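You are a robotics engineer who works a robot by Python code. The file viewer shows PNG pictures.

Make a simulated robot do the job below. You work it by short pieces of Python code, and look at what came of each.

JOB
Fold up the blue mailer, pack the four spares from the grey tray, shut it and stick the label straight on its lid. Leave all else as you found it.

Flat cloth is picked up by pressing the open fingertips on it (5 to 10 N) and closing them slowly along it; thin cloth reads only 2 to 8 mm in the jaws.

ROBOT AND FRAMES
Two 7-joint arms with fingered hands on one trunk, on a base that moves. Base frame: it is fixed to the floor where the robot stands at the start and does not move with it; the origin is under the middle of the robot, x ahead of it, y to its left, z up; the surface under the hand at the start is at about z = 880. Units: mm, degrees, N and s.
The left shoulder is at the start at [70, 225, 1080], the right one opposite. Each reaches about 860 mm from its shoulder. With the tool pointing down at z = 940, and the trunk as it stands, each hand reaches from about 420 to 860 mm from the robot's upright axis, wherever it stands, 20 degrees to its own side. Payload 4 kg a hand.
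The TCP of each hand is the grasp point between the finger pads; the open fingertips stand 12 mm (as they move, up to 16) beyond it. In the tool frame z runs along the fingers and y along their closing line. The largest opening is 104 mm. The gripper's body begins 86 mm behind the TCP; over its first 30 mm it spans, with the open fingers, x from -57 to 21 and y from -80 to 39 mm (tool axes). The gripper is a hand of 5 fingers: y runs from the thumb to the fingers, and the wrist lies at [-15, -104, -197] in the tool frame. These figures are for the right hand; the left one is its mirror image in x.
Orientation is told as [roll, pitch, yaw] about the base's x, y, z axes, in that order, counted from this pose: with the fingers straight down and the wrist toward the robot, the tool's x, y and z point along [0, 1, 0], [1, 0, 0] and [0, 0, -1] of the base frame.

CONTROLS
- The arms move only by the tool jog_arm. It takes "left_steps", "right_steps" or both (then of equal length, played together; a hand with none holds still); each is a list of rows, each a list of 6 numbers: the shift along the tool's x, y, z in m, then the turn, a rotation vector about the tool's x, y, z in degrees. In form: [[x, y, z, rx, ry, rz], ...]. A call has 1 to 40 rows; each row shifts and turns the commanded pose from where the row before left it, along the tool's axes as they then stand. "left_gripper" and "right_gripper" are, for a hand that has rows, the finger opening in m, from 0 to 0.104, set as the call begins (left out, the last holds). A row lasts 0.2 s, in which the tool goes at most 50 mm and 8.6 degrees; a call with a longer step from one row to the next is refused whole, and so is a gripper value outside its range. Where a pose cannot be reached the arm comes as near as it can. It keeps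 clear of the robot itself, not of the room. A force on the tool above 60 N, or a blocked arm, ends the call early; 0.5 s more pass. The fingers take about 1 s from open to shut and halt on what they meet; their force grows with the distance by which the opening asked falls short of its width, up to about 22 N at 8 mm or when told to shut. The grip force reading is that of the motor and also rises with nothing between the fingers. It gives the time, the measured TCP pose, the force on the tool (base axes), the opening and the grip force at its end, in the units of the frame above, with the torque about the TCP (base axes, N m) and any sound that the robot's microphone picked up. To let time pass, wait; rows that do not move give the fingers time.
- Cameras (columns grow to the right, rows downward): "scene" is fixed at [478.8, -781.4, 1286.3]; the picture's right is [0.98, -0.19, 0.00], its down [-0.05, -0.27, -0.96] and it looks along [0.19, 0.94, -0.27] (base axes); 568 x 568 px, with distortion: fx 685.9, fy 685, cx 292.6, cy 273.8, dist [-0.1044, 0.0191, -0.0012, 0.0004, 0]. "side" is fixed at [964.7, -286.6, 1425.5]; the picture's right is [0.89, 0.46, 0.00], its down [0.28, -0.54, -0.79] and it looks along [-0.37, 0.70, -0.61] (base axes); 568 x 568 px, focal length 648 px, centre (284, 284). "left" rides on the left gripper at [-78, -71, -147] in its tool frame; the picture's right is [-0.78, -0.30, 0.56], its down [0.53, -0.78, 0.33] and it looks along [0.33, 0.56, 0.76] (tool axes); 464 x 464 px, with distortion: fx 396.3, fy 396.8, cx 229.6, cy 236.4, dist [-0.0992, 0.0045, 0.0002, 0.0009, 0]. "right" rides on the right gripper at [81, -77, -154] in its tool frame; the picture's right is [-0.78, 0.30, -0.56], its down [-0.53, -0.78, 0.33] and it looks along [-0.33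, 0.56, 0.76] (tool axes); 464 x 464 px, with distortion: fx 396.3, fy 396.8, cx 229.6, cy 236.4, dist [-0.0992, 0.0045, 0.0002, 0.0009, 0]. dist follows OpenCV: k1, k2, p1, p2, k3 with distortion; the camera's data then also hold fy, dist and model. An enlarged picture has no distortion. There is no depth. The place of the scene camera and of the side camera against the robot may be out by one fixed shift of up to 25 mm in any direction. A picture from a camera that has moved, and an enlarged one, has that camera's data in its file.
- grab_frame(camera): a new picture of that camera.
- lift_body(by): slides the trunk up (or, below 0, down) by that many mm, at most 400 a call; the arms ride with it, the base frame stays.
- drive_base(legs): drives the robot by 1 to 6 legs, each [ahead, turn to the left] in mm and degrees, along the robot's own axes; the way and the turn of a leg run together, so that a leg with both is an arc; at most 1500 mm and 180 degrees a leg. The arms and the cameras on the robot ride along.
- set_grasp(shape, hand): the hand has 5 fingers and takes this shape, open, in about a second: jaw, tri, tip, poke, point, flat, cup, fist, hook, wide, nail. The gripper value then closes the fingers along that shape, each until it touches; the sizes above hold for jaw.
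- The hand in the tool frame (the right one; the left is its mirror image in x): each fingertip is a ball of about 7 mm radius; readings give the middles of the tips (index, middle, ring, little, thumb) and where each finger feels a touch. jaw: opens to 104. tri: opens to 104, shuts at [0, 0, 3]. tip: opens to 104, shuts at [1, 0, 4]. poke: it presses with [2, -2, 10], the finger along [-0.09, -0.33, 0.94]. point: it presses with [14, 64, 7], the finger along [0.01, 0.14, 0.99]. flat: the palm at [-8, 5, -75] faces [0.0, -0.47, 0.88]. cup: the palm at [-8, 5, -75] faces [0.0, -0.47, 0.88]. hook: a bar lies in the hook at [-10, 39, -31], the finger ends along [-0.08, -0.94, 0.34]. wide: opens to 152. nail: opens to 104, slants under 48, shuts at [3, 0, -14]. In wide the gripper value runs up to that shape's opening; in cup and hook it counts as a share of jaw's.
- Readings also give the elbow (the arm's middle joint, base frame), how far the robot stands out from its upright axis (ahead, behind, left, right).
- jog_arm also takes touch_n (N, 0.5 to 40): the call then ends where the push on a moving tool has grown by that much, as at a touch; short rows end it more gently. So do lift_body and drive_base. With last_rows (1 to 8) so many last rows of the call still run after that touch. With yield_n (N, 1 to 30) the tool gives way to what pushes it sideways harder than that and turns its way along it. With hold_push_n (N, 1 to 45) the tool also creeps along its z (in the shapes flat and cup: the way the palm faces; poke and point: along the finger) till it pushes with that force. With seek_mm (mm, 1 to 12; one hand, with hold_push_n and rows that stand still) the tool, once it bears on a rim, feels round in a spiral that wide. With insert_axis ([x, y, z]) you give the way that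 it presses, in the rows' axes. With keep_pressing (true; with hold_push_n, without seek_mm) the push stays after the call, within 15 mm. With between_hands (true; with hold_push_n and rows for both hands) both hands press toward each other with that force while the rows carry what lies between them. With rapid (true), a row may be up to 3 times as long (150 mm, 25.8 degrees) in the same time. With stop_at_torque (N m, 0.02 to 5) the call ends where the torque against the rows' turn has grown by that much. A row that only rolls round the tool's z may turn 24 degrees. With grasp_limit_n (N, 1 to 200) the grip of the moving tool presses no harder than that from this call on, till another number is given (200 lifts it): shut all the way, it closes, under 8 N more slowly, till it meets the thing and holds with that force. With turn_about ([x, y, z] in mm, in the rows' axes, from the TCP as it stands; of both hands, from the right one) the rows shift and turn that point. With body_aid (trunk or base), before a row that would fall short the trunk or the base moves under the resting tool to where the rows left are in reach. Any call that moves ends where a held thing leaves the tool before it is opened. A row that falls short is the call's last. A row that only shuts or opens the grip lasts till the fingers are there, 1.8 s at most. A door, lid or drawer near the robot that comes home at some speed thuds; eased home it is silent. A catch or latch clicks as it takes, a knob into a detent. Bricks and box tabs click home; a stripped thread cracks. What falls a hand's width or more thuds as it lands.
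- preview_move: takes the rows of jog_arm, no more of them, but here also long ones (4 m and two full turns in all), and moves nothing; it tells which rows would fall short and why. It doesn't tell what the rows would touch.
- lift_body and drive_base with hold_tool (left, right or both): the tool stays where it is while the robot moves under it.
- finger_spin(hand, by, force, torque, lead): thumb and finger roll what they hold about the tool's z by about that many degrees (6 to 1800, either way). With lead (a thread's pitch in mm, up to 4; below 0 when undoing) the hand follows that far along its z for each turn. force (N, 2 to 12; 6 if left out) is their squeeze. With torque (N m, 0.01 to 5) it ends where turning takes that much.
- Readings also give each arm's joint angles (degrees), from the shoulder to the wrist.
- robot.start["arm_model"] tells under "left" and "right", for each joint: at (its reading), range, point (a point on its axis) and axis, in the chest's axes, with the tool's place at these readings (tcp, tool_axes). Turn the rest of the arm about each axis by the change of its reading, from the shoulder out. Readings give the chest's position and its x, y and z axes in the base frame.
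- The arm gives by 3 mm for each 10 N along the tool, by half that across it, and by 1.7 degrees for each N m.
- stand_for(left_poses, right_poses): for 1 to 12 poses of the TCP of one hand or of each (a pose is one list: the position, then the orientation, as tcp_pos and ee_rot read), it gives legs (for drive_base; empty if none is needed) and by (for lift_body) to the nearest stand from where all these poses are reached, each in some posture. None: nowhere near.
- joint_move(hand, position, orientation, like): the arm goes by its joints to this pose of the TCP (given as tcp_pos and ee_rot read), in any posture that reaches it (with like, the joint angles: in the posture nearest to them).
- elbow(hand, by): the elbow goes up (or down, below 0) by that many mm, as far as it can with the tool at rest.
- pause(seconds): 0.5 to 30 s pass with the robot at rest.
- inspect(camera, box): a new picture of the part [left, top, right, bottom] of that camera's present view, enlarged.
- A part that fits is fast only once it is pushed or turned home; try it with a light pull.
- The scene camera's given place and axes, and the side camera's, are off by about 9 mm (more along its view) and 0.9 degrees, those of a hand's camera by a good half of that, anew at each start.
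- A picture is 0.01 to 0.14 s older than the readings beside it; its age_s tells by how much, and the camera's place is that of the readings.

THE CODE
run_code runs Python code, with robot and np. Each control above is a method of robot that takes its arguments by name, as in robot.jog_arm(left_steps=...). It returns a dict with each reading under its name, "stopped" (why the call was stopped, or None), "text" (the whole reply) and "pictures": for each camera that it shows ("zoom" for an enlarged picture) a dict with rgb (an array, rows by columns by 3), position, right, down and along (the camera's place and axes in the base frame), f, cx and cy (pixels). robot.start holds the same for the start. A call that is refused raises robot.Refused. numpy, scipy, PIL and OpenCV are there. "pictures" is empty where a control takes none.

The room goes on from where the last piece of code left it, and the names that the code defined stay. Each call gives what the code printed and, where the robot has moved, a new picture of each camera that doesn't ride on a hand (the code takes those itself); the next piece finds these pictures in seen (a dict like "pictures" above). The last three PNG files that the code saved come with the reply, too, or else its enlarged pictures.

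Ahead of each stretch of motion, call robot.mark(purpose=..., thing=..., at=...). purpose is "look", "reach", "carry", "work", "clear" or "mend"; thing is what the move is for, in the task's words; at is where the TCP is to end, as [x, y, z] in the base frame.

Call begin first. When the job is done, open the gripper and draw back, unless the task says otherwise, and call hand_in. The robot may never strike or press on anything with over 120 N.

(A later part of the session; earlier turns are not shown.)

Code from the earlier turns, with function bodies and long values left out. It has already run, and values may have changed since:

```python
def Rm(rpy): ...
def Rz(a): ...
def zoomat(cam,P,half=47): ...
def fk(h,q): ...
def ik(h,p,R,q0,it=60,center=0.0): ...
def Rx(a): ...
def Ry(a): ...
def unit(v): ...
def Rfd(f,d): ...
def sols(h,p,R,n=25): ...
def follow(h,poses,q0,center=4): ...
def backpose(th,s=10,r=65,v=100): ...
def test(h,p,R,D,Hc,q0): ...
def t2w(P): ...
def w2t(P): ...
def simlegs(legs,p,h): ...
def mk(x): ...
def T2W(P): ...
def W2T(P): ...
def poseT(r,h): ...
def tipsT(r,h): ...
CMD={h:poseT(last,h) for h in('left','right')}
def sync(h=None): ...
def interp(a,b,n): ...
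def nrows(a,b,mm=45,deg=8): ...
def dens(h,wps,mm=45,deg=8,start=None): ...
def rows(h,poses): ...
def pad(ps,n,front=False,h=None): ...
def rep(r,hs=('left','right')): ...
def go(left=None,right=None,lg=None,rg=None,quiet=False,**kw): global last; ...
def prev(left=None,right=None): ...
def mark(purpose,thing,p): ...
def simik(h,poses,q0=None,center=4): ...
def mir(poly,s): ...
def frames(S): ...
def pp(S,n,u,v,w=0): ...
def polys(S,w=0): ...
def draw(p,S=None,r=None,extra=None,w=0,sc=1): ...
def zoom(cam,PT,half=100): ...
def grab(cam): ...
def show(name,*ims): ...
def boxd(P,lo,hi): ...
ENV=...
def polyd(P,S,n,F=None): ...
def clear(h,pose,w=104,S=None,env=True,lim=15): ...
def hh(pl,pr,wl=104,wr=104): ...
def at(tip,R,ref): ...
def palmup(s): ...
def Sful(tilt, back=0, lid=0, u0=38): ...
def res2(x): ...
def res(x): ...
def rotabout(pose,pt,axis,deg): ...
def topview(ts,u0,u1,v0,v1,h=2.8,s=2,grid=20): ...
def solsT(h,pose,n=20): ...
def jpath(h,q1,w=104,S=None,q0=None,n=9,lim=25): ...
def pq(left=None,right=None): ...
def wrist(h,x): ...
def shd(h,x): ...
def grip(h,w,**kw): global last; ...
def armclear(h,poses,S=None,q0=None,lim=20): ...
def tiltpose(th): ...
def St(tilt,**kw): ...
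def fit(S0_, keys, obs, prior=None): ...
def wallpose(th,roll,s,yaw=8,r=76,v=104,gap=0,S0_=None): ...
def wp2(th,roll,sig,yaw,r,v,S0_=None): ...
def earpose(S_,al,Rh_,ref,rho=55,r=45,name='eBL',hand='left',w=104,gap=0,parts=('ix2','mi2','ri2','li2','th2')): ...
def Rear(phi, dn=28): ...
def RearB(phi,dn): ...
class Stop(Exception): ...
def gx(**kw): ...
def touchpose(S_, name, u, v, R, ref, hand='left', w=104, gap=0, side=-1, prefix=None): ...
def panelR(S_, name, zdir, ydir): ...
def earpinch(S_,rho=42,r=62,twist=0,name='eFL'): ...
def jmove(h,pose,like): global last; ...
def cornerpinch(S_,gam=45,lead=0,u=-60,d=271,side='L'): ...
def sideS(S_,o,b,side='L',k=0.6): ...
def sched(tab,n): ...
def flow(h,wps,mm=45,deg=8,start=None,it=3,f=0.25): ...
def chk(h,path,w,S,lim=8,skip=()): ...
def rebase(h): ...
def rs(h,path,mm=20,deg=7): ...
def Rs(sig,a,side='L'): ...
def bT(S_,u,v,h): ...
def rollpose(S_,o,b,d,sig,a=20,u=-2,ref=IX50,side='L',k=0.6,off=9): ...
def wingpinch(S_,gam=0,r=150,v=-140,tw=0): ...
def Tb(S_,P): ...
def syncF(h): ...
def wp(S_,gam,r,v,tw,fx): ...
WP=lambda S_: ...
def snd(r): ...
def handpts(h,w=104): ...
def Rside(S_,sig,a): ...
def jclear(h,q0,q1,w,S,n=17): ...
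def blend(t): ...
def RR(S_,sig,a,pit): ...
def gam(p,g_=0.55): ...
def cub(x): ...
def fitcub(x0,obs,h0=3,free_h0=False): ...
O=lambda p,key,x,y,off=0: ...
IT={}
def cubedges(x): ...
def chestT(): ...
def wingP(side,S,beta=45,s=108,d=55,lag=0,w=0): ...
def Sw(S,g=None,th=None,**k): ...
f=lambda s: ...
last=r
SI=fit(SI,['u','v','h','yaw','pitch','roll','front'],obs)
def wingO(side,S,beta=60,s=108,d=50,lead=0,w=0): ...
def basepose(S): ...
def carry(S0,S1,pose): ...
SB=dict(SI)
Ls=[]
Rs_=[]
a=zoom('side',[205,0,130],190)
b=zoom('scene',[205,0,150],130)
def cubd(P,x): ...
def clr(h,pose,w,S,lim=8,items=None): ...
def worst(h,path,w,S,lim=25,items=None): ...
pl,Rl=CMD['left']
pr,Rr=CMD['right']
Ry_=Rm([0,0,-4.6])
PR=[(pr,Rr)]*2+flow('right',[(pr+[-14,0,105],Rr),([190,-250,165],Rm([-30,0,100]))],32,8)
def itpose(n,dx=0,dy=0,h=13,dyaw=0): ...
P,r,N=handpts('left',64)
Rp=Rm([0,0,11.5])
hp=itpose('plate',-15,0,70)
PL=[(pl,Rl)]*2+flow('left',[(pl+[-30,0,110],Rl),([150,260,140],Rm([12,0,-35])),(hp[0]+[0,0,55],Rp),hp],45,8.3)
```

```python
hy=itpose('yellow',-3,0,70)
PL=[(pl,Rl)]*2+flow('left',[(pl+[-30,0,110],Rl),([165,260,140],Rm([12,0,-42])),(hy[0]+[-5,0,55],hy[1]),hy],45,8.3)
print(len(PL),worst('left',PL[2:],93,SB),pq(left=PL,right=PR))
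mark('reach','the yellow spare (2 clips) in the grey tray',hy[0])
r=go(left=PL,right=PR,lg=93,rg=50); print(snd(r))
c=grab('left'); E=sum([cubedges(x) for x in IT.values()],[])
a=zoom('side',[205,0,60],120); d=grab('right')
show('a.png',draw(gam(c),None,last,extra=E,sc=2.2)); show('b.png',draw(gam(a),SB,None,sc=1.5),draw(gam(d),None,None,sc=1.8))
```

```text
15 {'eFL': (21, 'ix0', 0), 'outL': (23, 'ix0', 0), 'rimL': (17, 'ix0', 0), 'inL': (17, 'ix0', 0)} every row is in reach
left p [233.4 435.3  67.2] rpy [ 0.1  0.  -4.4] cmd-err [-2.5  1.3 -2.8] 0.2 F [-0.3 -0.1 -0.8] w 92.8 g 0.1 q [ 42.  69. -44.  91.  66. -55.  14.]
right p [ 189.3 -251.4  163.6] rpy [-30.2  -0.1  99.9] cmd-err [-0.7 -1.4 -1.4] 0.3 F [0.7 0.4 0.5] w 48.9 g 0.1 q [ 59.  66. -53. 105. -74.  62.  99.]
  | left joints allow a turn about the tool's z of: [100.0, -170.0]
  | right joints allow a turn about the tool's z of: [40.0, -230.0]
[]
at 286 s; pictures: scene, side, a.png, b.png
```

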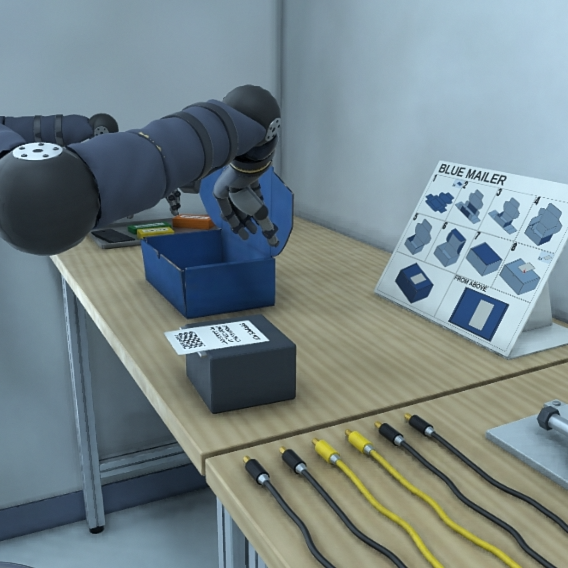

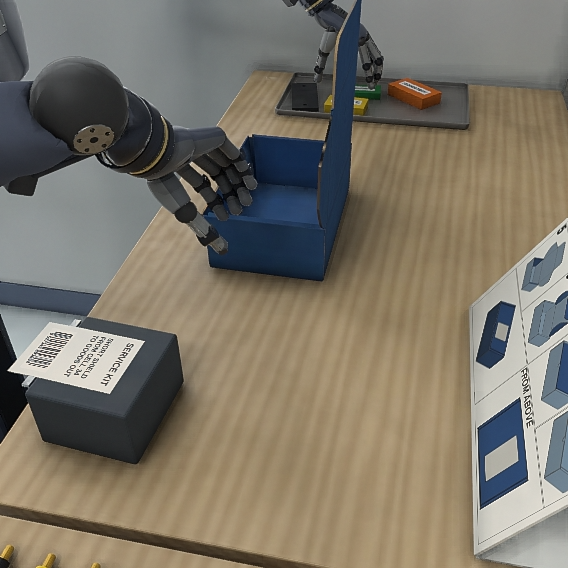

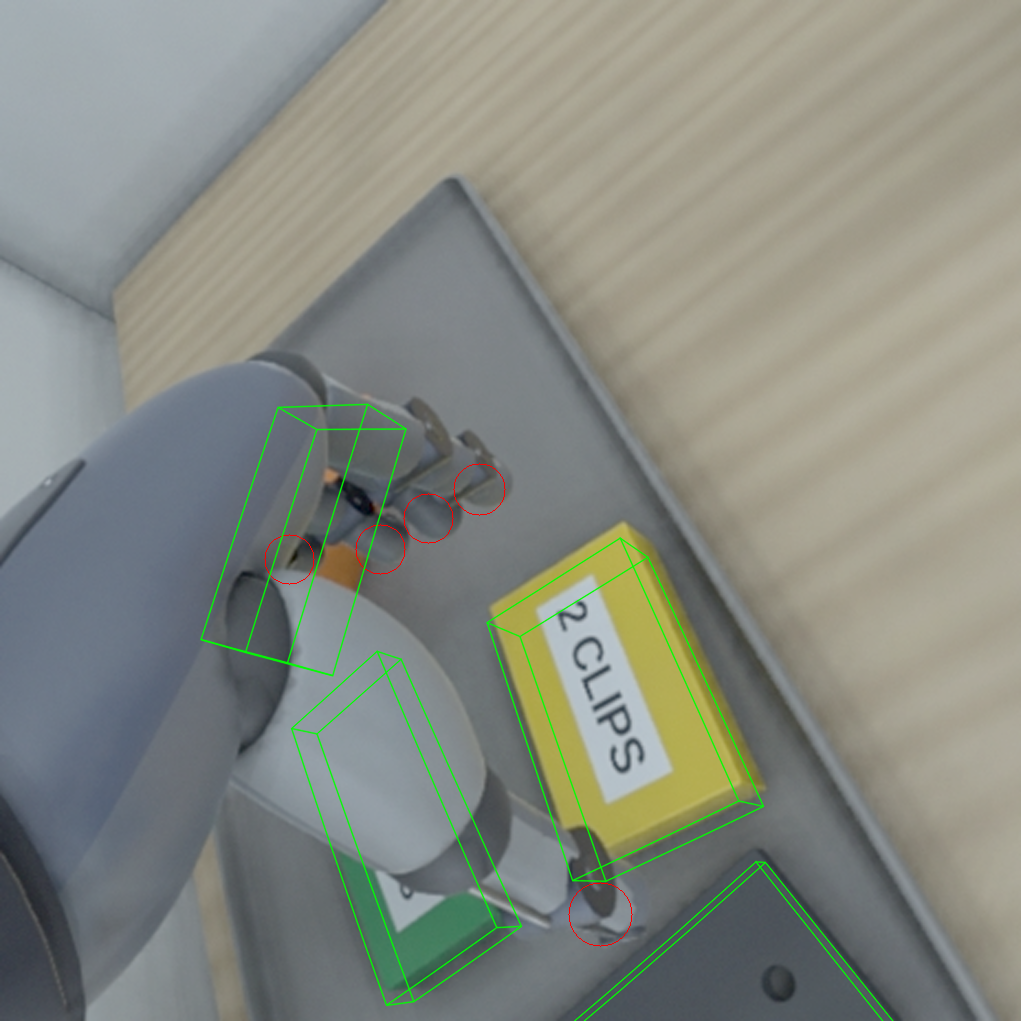

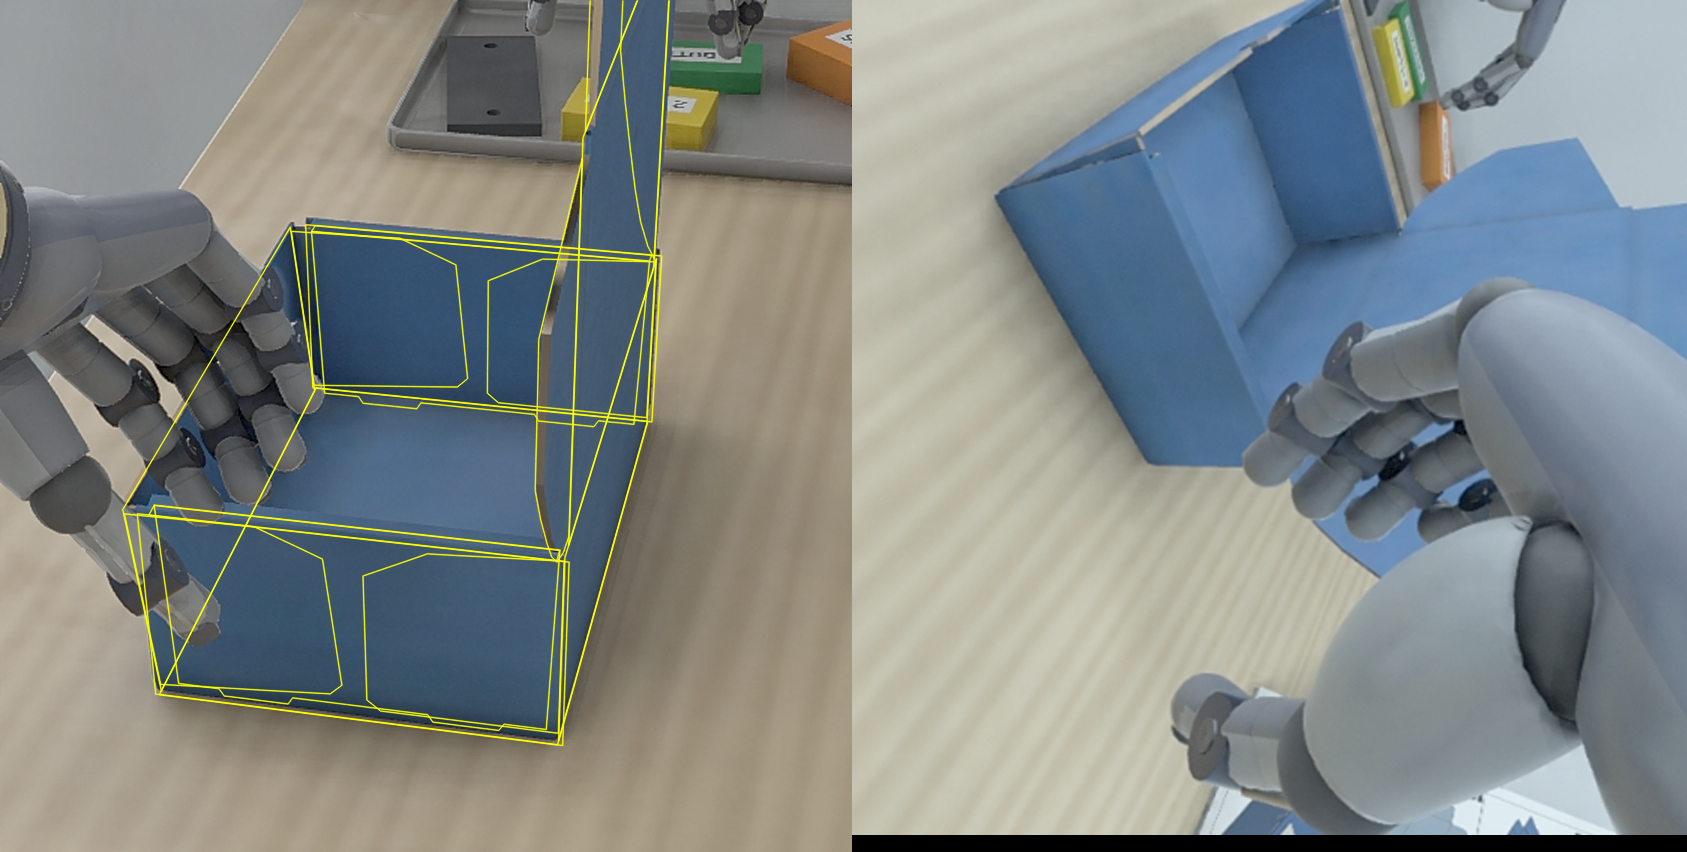

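```python
a=zoom('side',[225,440,45],60); b=zoom('scene',[200,450,40],50)
show('a.png',draw(gam(a),None,last,extra=E,sc=1.6),draw(gam(b),None,last,extra=E,sc=1.6))
print(np.round(tipsT(last,'left'),1))
```

```text
[[285.6 425.4  62.5]
 [288.2 442.2  63.5]
 [288.2 457.8  66. ]
 [289.5 473.9  84.7]
 [179.1 439.8  64.4]]
at 286 s; pictures: a.png
```

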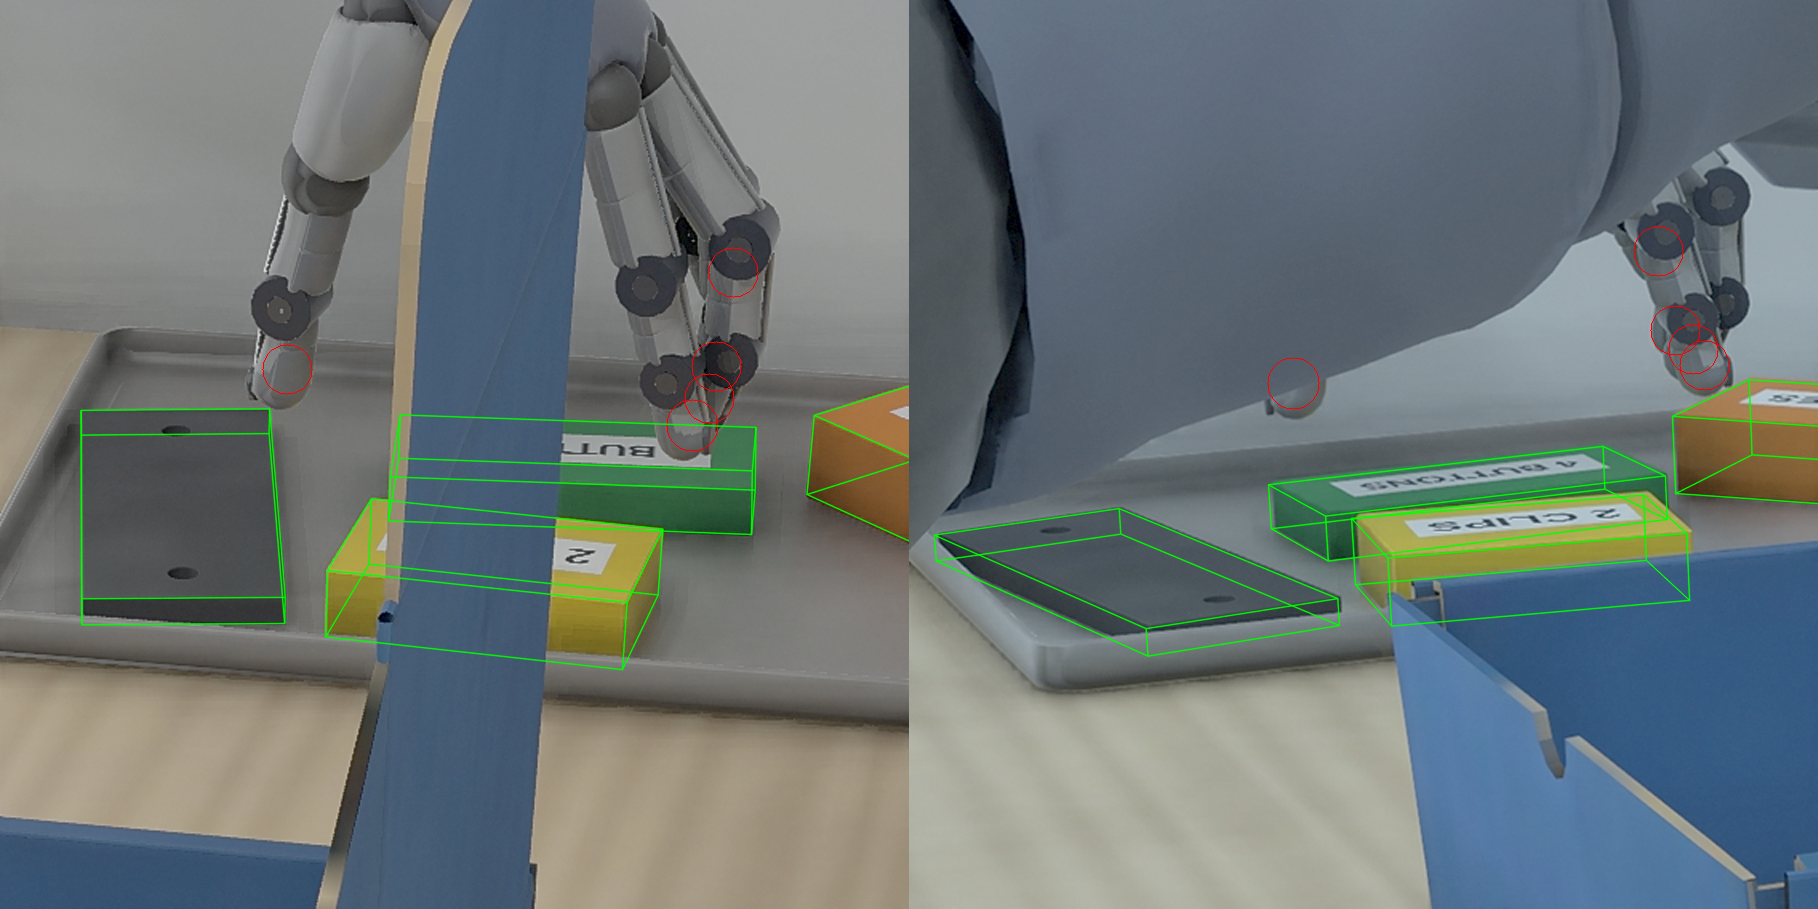

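```python
for n in IT: IT[n][0]+=2
def err(h): return poseT(last,h)[0]-CMD[h][0]
e=err('left'); print(e)
gy=itpose('yellow',-3,0,20.5); print(clr('left',gy,93,None))
for u_ in(-8,-4,0): print(u_,clr('left',(bT(SB,u_,-78,20.5),Rz(SB['yaw'])@Rm([0,0,0])),90,SB,lim=14))
P=[(gy[0]-e+[0,0,dz],gy[1]) for dz in(28,12,3,0)]
mark('reach','the yellow spare (2 clips)',gy[0])
r=go(left=P)
r=grip('left',0,grasp_limit_n=12)
c=grab('left'); a=zoom('side',[225,440,30],60)
show('a.png',draw(gam(c),None,last,sc=1.5),draw(gam(a),None,last,sc=1.2))
```

```text
[-2.5  1.3 -2.8]
{'tray': (6, 'mi2'), 'plate': (1, 'th2'), 'yellow': (3, 'ix2')}
-8 {'table': (9, 'mi2'), 'base': (6, 'mi2'), 'front': (11, 'th2'), 'rimR': (13, 'ix0'), 'inR': (13, 'ix0')}
-4 {'table': (9, 'mi2'), 'base': (6, 'mi2'), 'back': (13, 'mi0'), 'rimR': (13, 'ix0'), 'inR': (13, 'ix0')}
0 {'table': (9, 'mi2'), 'base': (6, 'mi2'), 'back': (9, 'mi0'), 'rimR': (13, 'ix0'), 'inR': (13, 'ix0')}
left p [238.6 432.9  21.4] rpy [ 0.   0.1 -4.4] cmd-err [-1.8  0.2 -1.9] 0.2 F [-0.4  0.3  0.9] w 93.5 g 0.1 q [ 39.  66. -45.  88.  63. -50.  14.]
  | left joints allow a turn about the tool's z of: [90.0, -160.0]
left p [238.6 433.   21.5] rpy [-0.1  0.  -4.4] cmd-err [-1.8  0.3 -1.8] 0.2 F [-0.4 -0.2  0.5] w 75.7 g 11.9 q [ 39.  66. -45.  88.  63. -50.  14.]
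  | left_touch: [[-5.8, 40.5, 3.9], [10.7, 40.0, 4.2], [26.7, 40.3, -0.5], -, [-0.9, -39.1, 3.2]]
  | left joints allow a turn about the tool's z of: [90.0, -160.0]
at 289 s; pictures: scene, side, a.png
```

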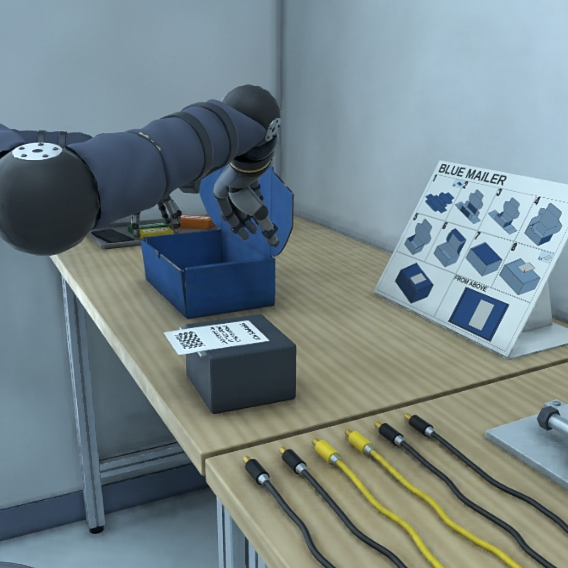

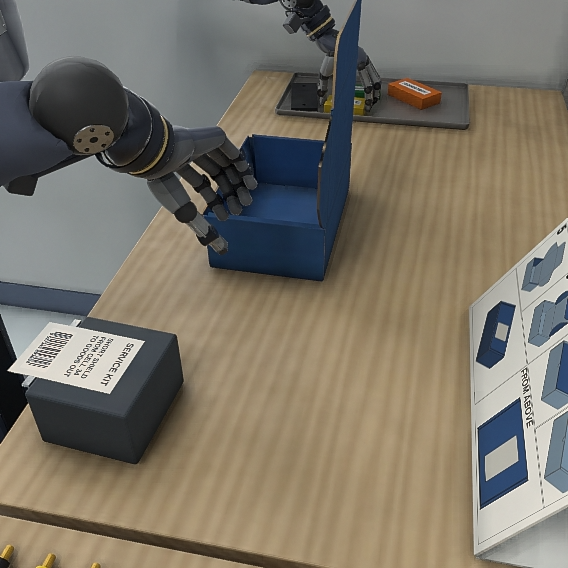

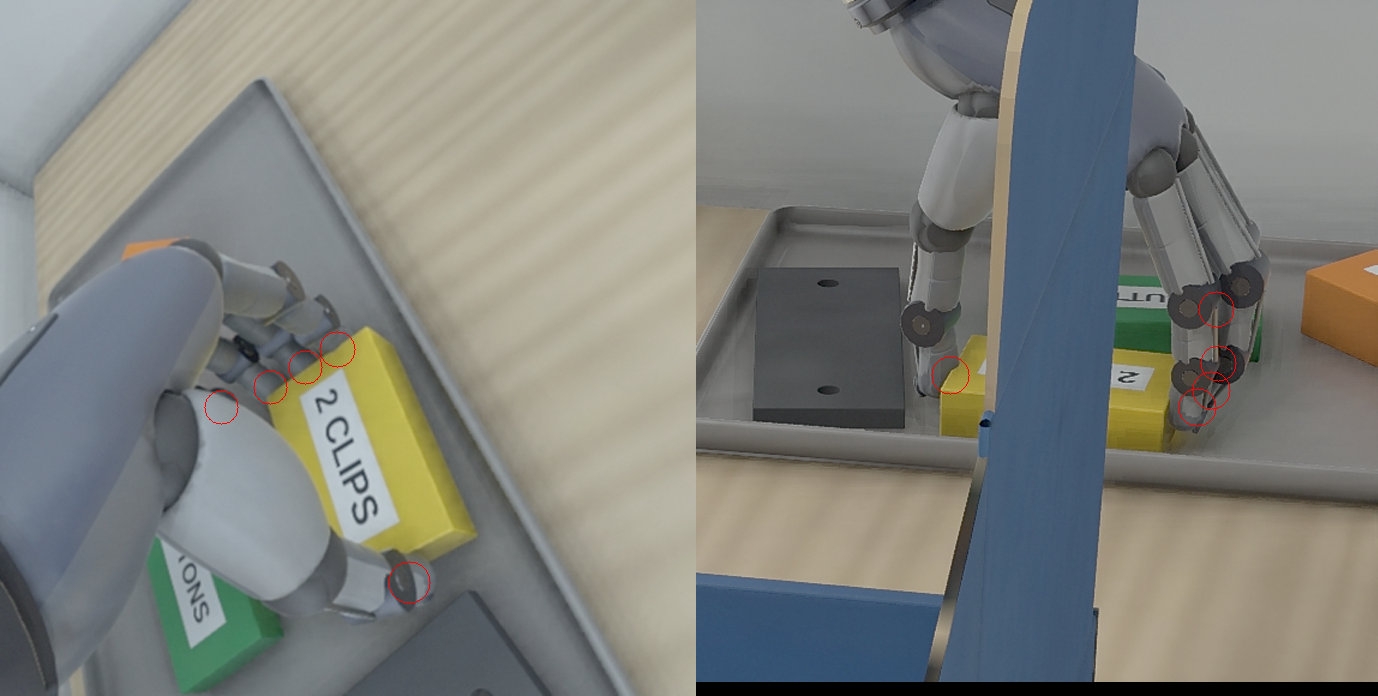

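```python
Rb=Rz(SB['yaw'])@Rm([0,0,0])
p0,R0=CMD['left']; ty=bT(SB,-4,-79,22)
P=flow('left',[(p0+[-5,0,75],R0),([165,270,140],Rb),([175,90,140],Rb),(ty+[0,0,115],Rb),(ty+[0,0,22],Rb)],45,8)
print(len(P),worst('left',P[1:],80,SB,items={})); simik('left',P); print(armclear('left',P,SB,lim=50),pq(left=P), set(handpts('left',80)[2]))
mark('carry','the yellow spare (2 clips) into the mailer',ty)
r=gx(left=P)
c=grab('left'); a=zoom('side',[200,-40,50],110)
show('a.png',draw(gam(c),SB,last,sc=1.7),draw(gam(a),None,last,sc=1.3))
```

```text
15 {'wL': (20, 'mi0', 6), 'lid': (15, 'mi0', 12), 'back': (15, 'mi0', 13), 'rimR': (15, 'ix0', 13), 'inR': (15, 'ix0', 13), 'front': (21, 'th1', 13), 'eBR': (19, 'ix0', 13), 'outR': (21, 'ix0', 13)}
left ik maxerr 0.0 min margin 20 end q [ 75.   7. -92.  91.  38. -84.  87.] min elbow h 246
{} every row is in reach {'ix1', 'th0', 'wr0', 'li1', 'p30', 'p10', 'th1', 'ri2', 'mi2', 'ix2', 'ri0', 'ix0', 'li0', 'th2', 'cam0', 'mi0', 'li2', 'ri1', 'p20', 'mi1'}
left p [198.5 -78.1  44.1] rpy [ 0.2  0.  -0.7] cmd-err [ 0.2 -0.2  0.1] 0.3 F [-0.  -0.4  0.9] w 75.2 g 11.8 q [ 60.   5. -75.  91.  23. -92.  74.]
  | left_touch: [[-6.3, 39.9, 4.7], [11.3, 40.0, 3.7], [27.3, 40.5, -0.1], -, [0.5, -39.1, 3.0]]
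  | left joints allow a turn about the tool's z of: [150.0, -60.0]
at 293 s; pictures: scene, side, a.png
```

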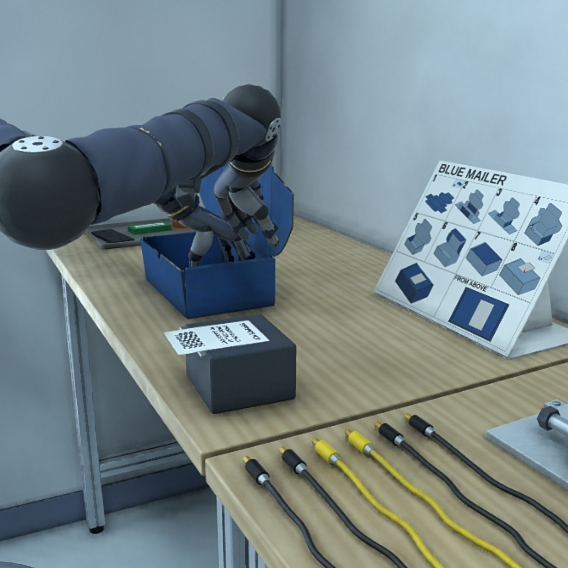

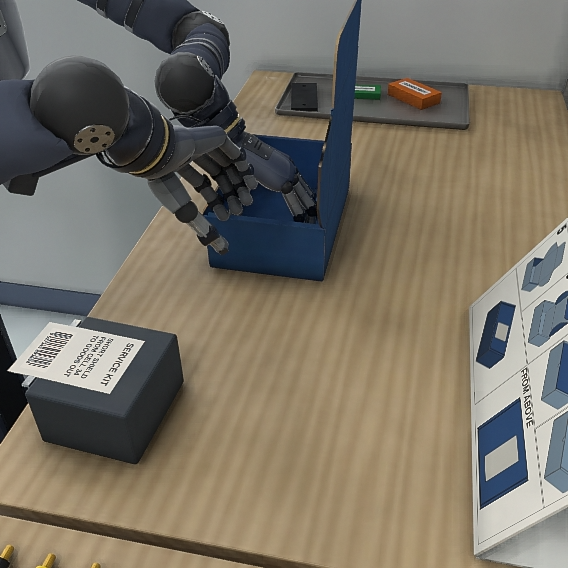

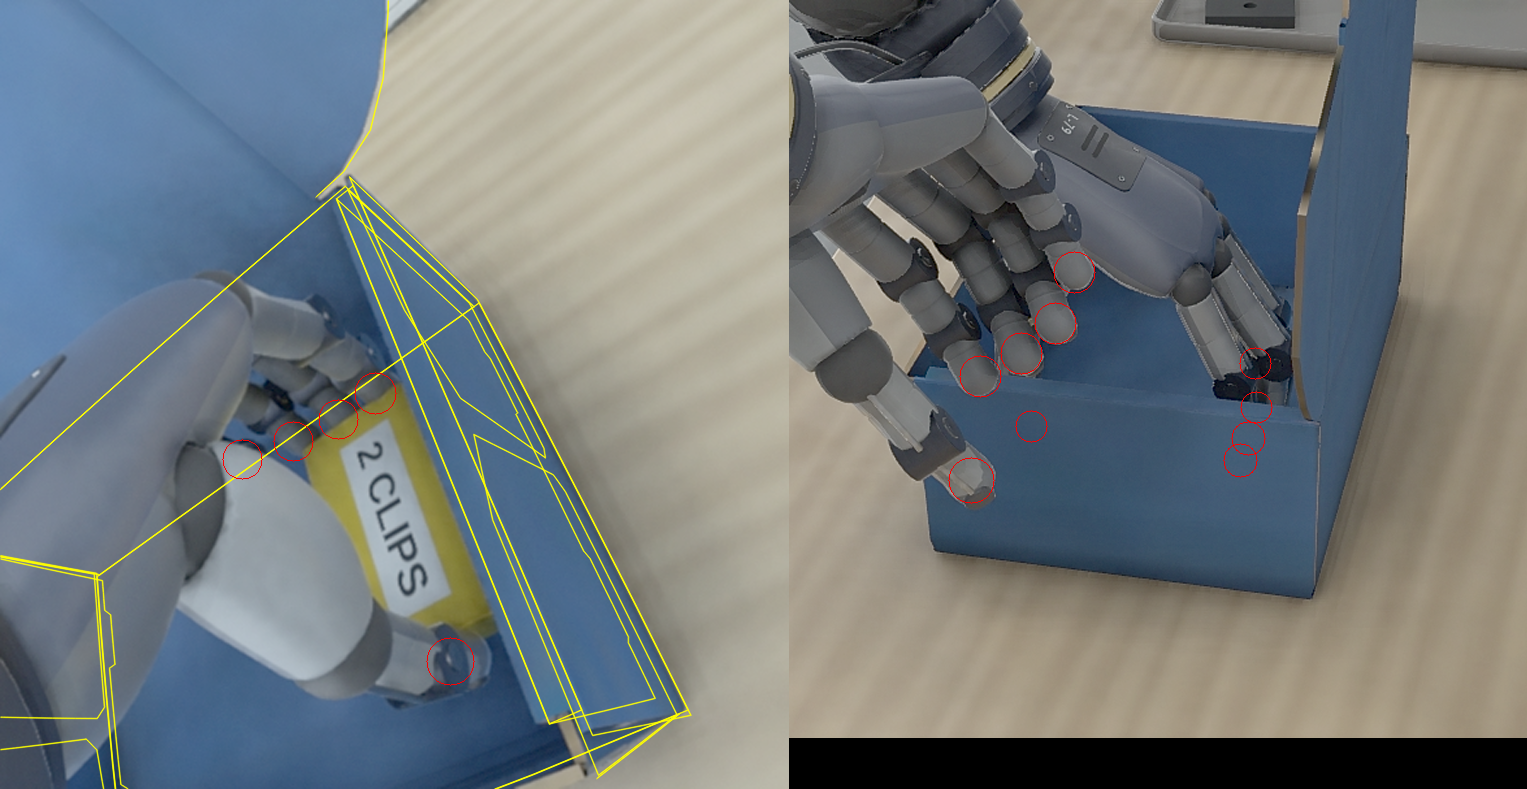

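```python
P=[(ty+[0,0,dz],Rb) for dz in(8,1,-1.5)]
r=gx(left=P)
IN={'yellow':np.array([*(poseT(last,'left')[0][:2]+[0,3]),SB['yaw'],79,49,19,2.8])}
hp=itpose('plate',-22,0,72)
p0=CMD['left'][0]
P=[(p0,Rb)]*2+flow('left',[(p0+[0,0,105],Rb),([172,90,130],Rb),([160,280,130],Rm([0,0,6])),(hp[0]+[0,0,40],hp[1]),hp],45,8)
print(len(P),worst('left',P[2:],88,SB,items={}),pq(left=P))
mark('reach','the black plate in the grey tray',hp[0])
r=gx(left=P[:5],lg=88,quiet=True)
r=gx(left=P[5:],lg=62)
c=grab('left'); a=zoom('side',[140,470,30],50); b=zoom('scene',[140,470,30],50)
E=sum([cubedges(IT[n]) for n in('plate','green')],[])
show('a.png',draw(gam(c),None,last,extra=E,sc=2.2)); show('b.png',draw(gam(a),None,last,sc=1.5),draw(gam(b),None,last,sc=1.5))
```

```text
left p [197.4 -78.9  19.8] rpy [ 0.2 -0.1 -0.1] cmd-err [-1.  -0.9 -0.7] 0.4 F [-1.8  0.6  5.1] w 75.7 g 12.6 q [ 59.   6. -77.  89.  22. -89.  75.]
  | left_touch: [[-4.9, 39.8, 4.0], [11.3, 40.0, 4.2], [26.6, 40.7, -1.1], -, [-0.3, -39.0, 2.8]]
  | left joints allow a turn about the tool's z of: [150.0, -60.0]
17 {'front': (20, 'th2', 0), 'back': (15, 'mi1', 0), 'lid': (13, 'mi0', 0), 'eBR': (22, 'ix1', 0), 'outR': (24, 'ix1', 0), 'rimR': (18, 'ix1', 0), 'inR': (18, 'ix1', 0), 'wL': (23, 'ri1', 6)} every row is in reach
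left p [146.5 460.4  70. ] rpy [ 0.1  0.2 11.7] cmd-err [-3.3  0.6 -2. ] 0.3 F [-0.2 -0.2 -0.1] w 63.1 g 0.1 q [ 36.  88. -50. 110.  57. -49.  47.]
  | left joints allow a turn about the tool's z of: [190.0, -140.0]
at 300 s; pictures: scene, side, a.png, b.png
```

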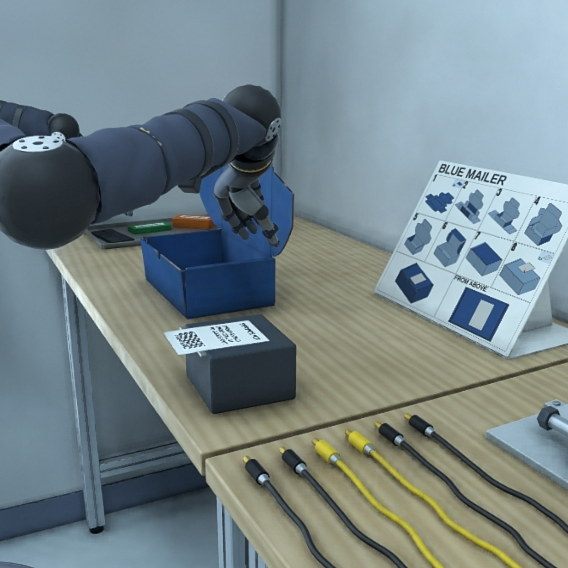

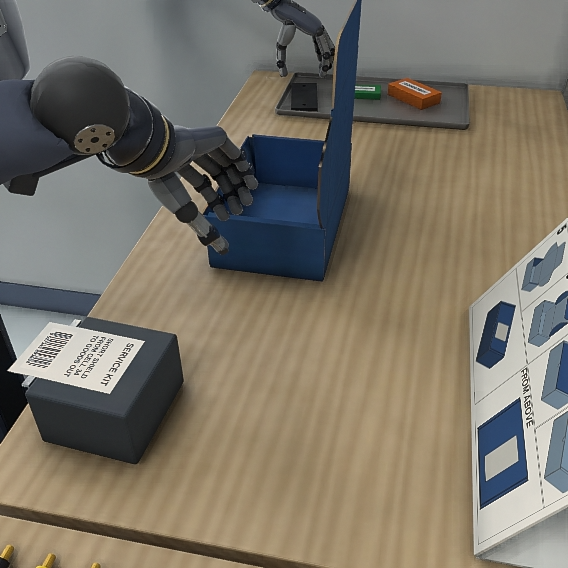

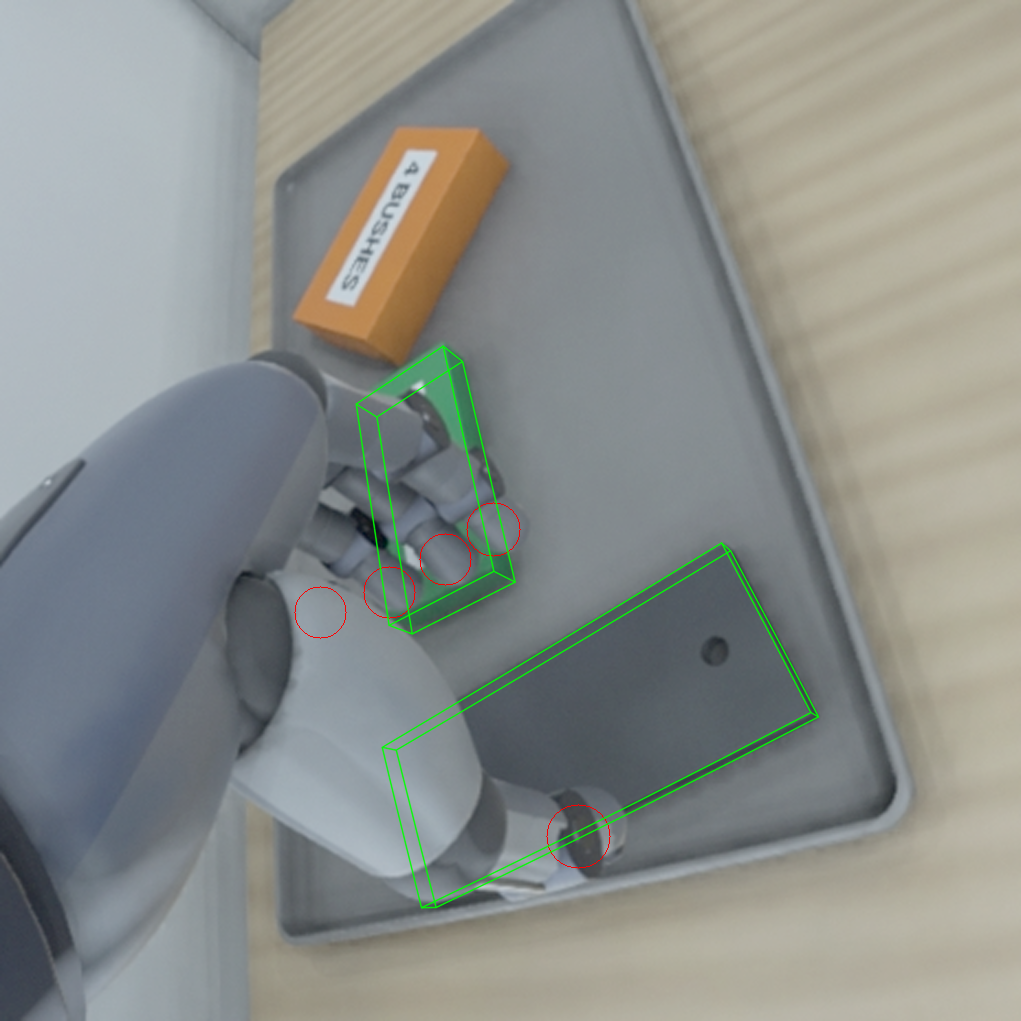

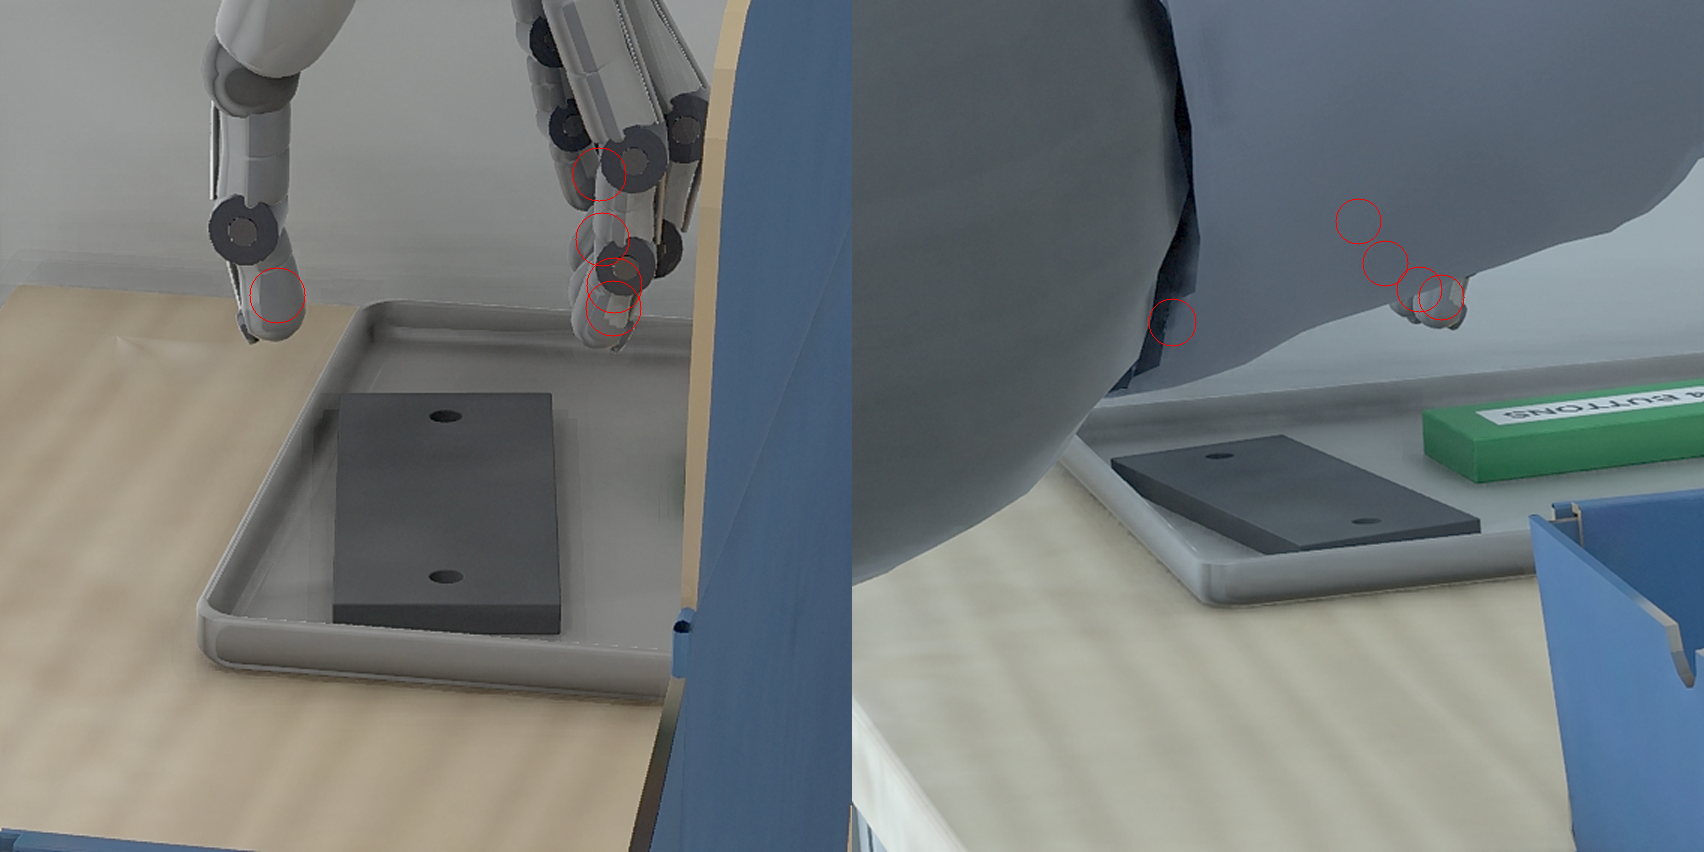

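```python
z=zoom('left',[118,445,10],70)
marks=[([u_,400,14],[u_,520,14]) for u_ in(100,105,110)]
show('a.png',draw(gam(z),None,last,extra=marks+cubedges(IT['plate']),sc=2))
print(np.round(tipsT(last,'left'),1))
```

```text
[[185.3 462.7  65.9]
 [183.  478.6  65.3]
 [177.6 493.8  70.5]
 [174.3 509.1  80.5]
 [107.7 451.9  67.6]]
at 300 s; pictures: a.png
```

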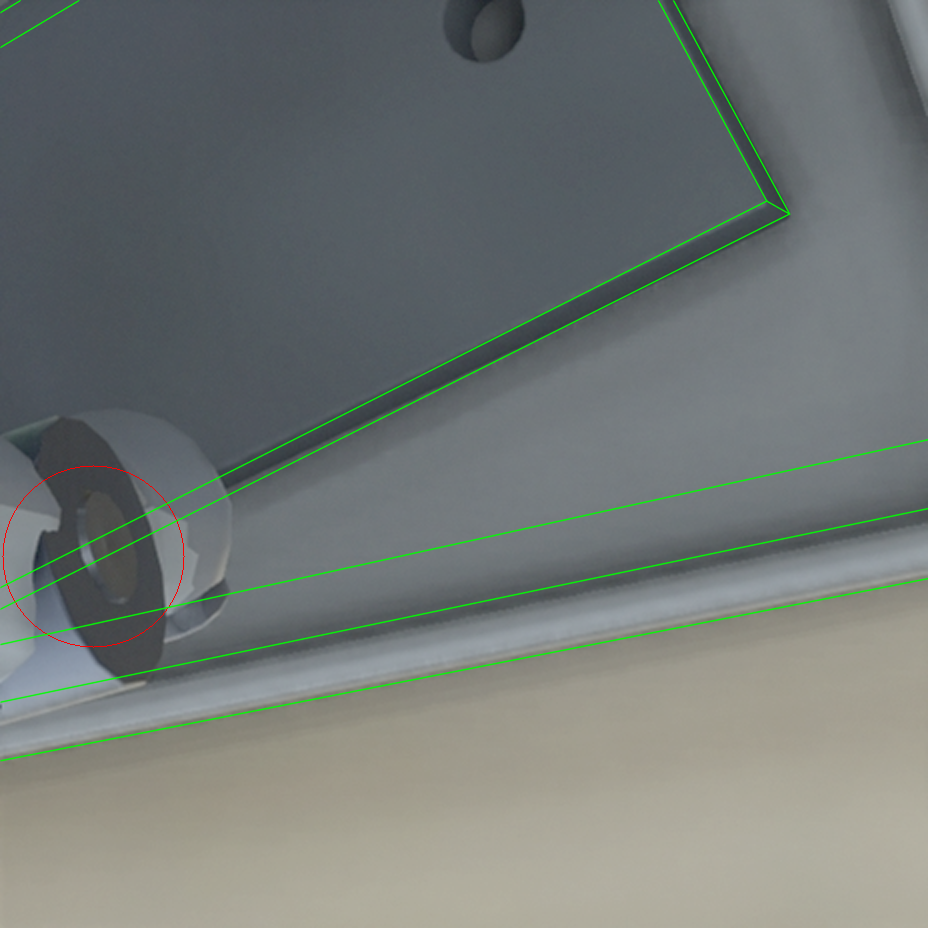

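```python
e=err('left'); Rp=Rm([0,0,11.5])@Rx(0)
Rp2=Rz(11.5)@Ry(-1.2)@Rm([0,0,0]); print((Rp2@[0,-39,0]).round(2))
if (Rp2@[0,-39,0])[2]>0: Rp2=Rz(11.5)@Ry(1.2)@Rm([0,0,0])
tp=np.array([153.3,461.8,0])-[e[0]*0.8,e[1]*0.8,0]
mark('reach','the black plate',[153.3,461.8,14])
r=gx(left=[(tp+[0,0,h_],Rp2) for h_ in(50,34,27)])
print(np.round(tipsT(last,'left'),1))
th=tipsT(last,'left')[4]; corr_=114.8-th[0]; print(corr_)
tp2=tp+[np.clip(corr_,-2,2),0,0]
r=go(left=[(tp2+[0,0,h_],Rp2) for h_ in(22,18,15,12,10)],touch_n=3)
print(np.round(tipsT(last,'left'),1))
a=zoom('side',[145,460,15],35); c=zoom('left',[140,455,10],110)
show('a.png',draw(gam(a),None,last,sc=1.4),draw(gam(c),None,last,sc=1.6))
```

```text
[-38.2  -7.8  -0.8]
left p [153.  461.2  23.8] rpy [ 0.2 -1.3 11.6] cmd-err [-2.9 -0.1 -3.2] 0.2 F [ 0.3 -0.5 -0.3] w 63.1 g 0.0 q [ 32.  84. -53. 107.  48. -44.  52.]
  | left joints allow a turn about the tool's z of: [20.0, -140.0]
[[191.9 463.4  20.7]
 [189.7 479.4  20.1]
 [184.1 494.6  25.3]
 [180.6 509.8  35.4]
 [114.3 452.8  20.4]]
0.5436261463180045
STOPPED: stopped in row 4 (left hand): the force on the tool changed by as much as was asked; the commanded pose now lies on the row's line, as far along as the tool got
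left p [153.1 460.4  15.2] rpy [ 0.2 -1.3 11.6] cmd-err [-3.4 -0.9  5.2] 0.2 F [ 0.1 -0.4  0.1] w 63.2 g 0.1 q [ 32.  83. -53. 106.  47. -43.  52.]
  | left_touch: [-, -, -, -, [-4.8, -43.9, 13.1]]
  | left joints allow a turn about the tool's z of: [20.0, -140.0]
  | stopped in row 4 (left hand): the force on the tool changed by as much as was asked; the commanded pose now lies on the row's line, as far along as the tool got
[[192.  462.7  12.1]
 [189.8 478.7  11.5]
 [184.2 493.8  16.7]
 [180.7 509.   26.8]
 [114.3 452.   11.8]]
at 302 s; pictures: scene, side, a.png
```

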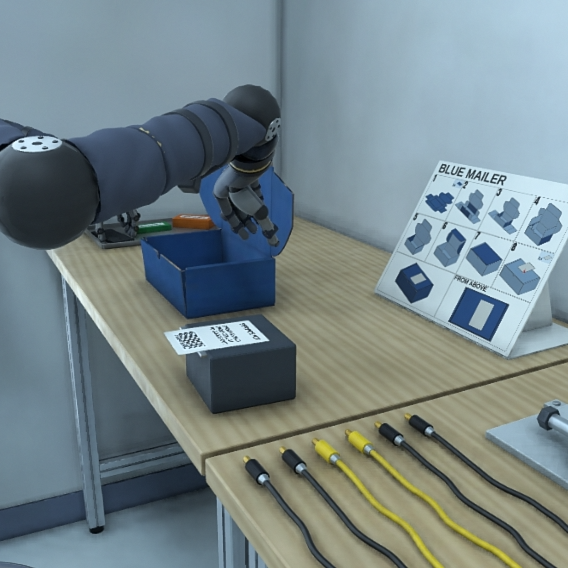

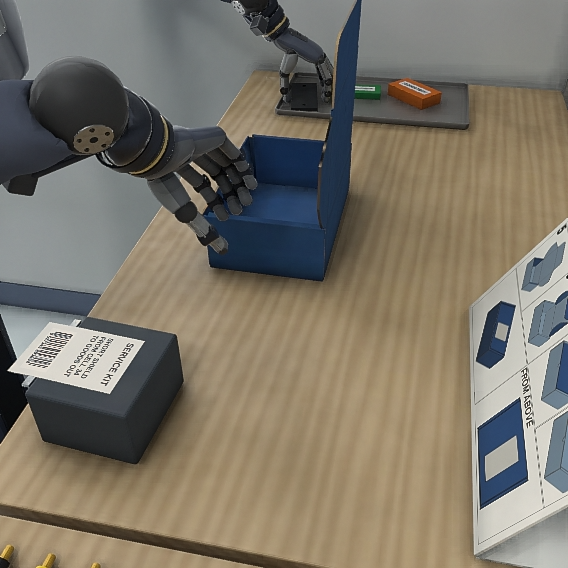

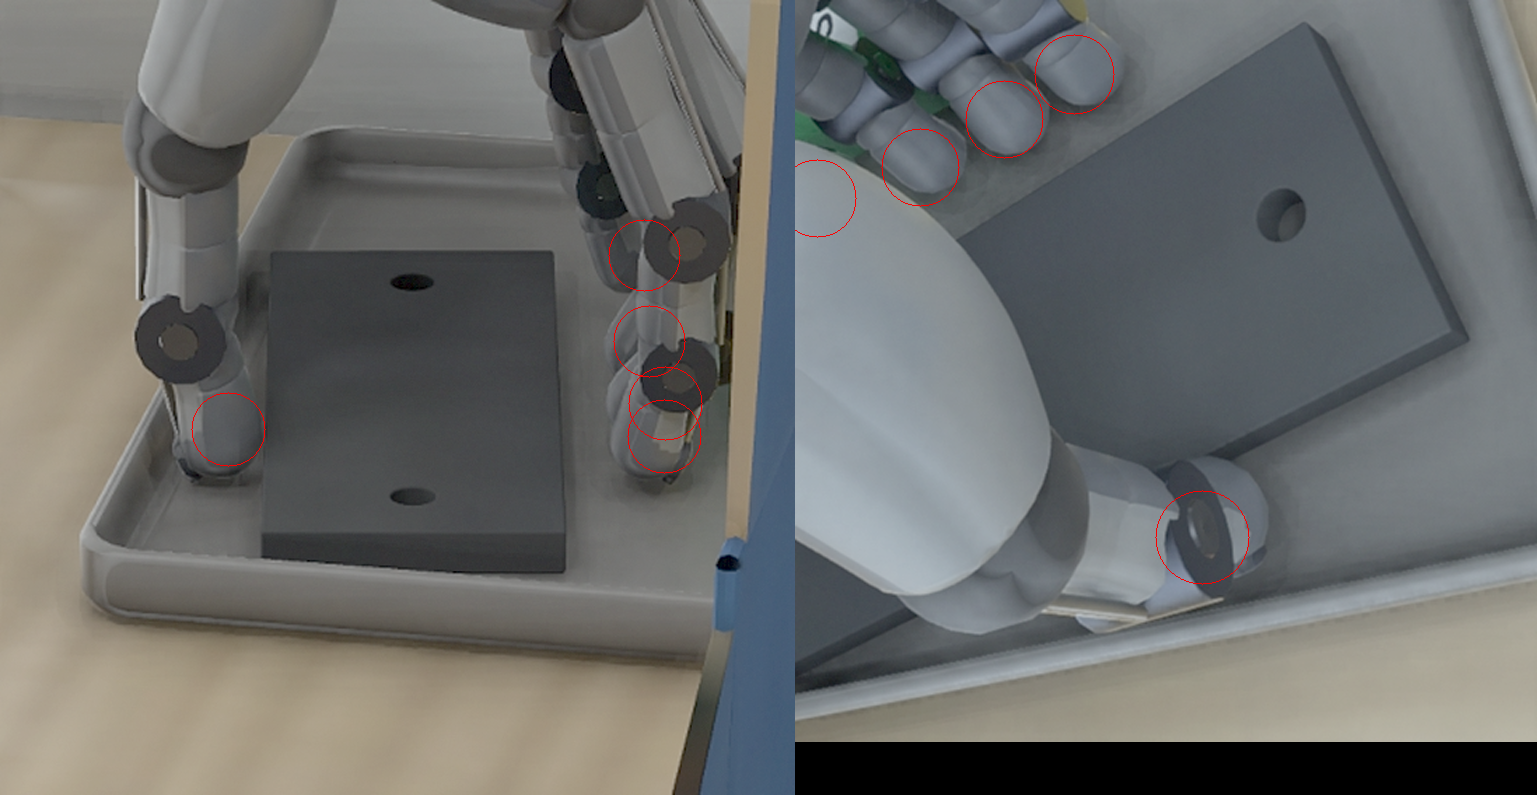

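```python
x=CMD['left']
r=go(left=[x]*3,lg=0,hold_push_n=5,grasp_limit_n=14)
print(r['left_fingertips']); print(np.round(tipsT(last,'left'),1))
a=zoom('side',[145,460,15],35); c=zoom('left',[150,455,10],130)
show('a.png',draw(gam(a),None,last,sc=1.4),draw(gam(c),None,last,sc=1.6))
```

```text
left p [153.2 460.1  15.4] rpy [ 0.4 -1.5 11.8] cmd-err [ 0.1 -0.3  0.2] 0.3 F [-1.8 -0.6  5. ] w 47.5 g 14.0 q [ 32.  83. -53. 106.  46. -43.  52.]
  | left_touch: [[-5.8, 26.0, 6.0], [11.0, 24.8, 5.5], [26.8, 24.6, 6.3], -, [0.4, -27.9, 4.2]]
  | left joints allow a turn about the tool's z of: [20.0, -140.0]
[[-5.9, 30.3, 3.4], [11.2, 30.8, 4.3], [27.0, 26.3, -0.5], [42.2, 40.4, -12.8], [0.8, -33.1, 3.1]]
[[184.1 460.5  12.8]
 [181.2 477.4  12. ]
 [173.4 491.9  16.8]
 [183.8 509.5  29.5]
 [120.7 454.2  11.4]]
at 304 s; pictures: scene, side, a.png
```

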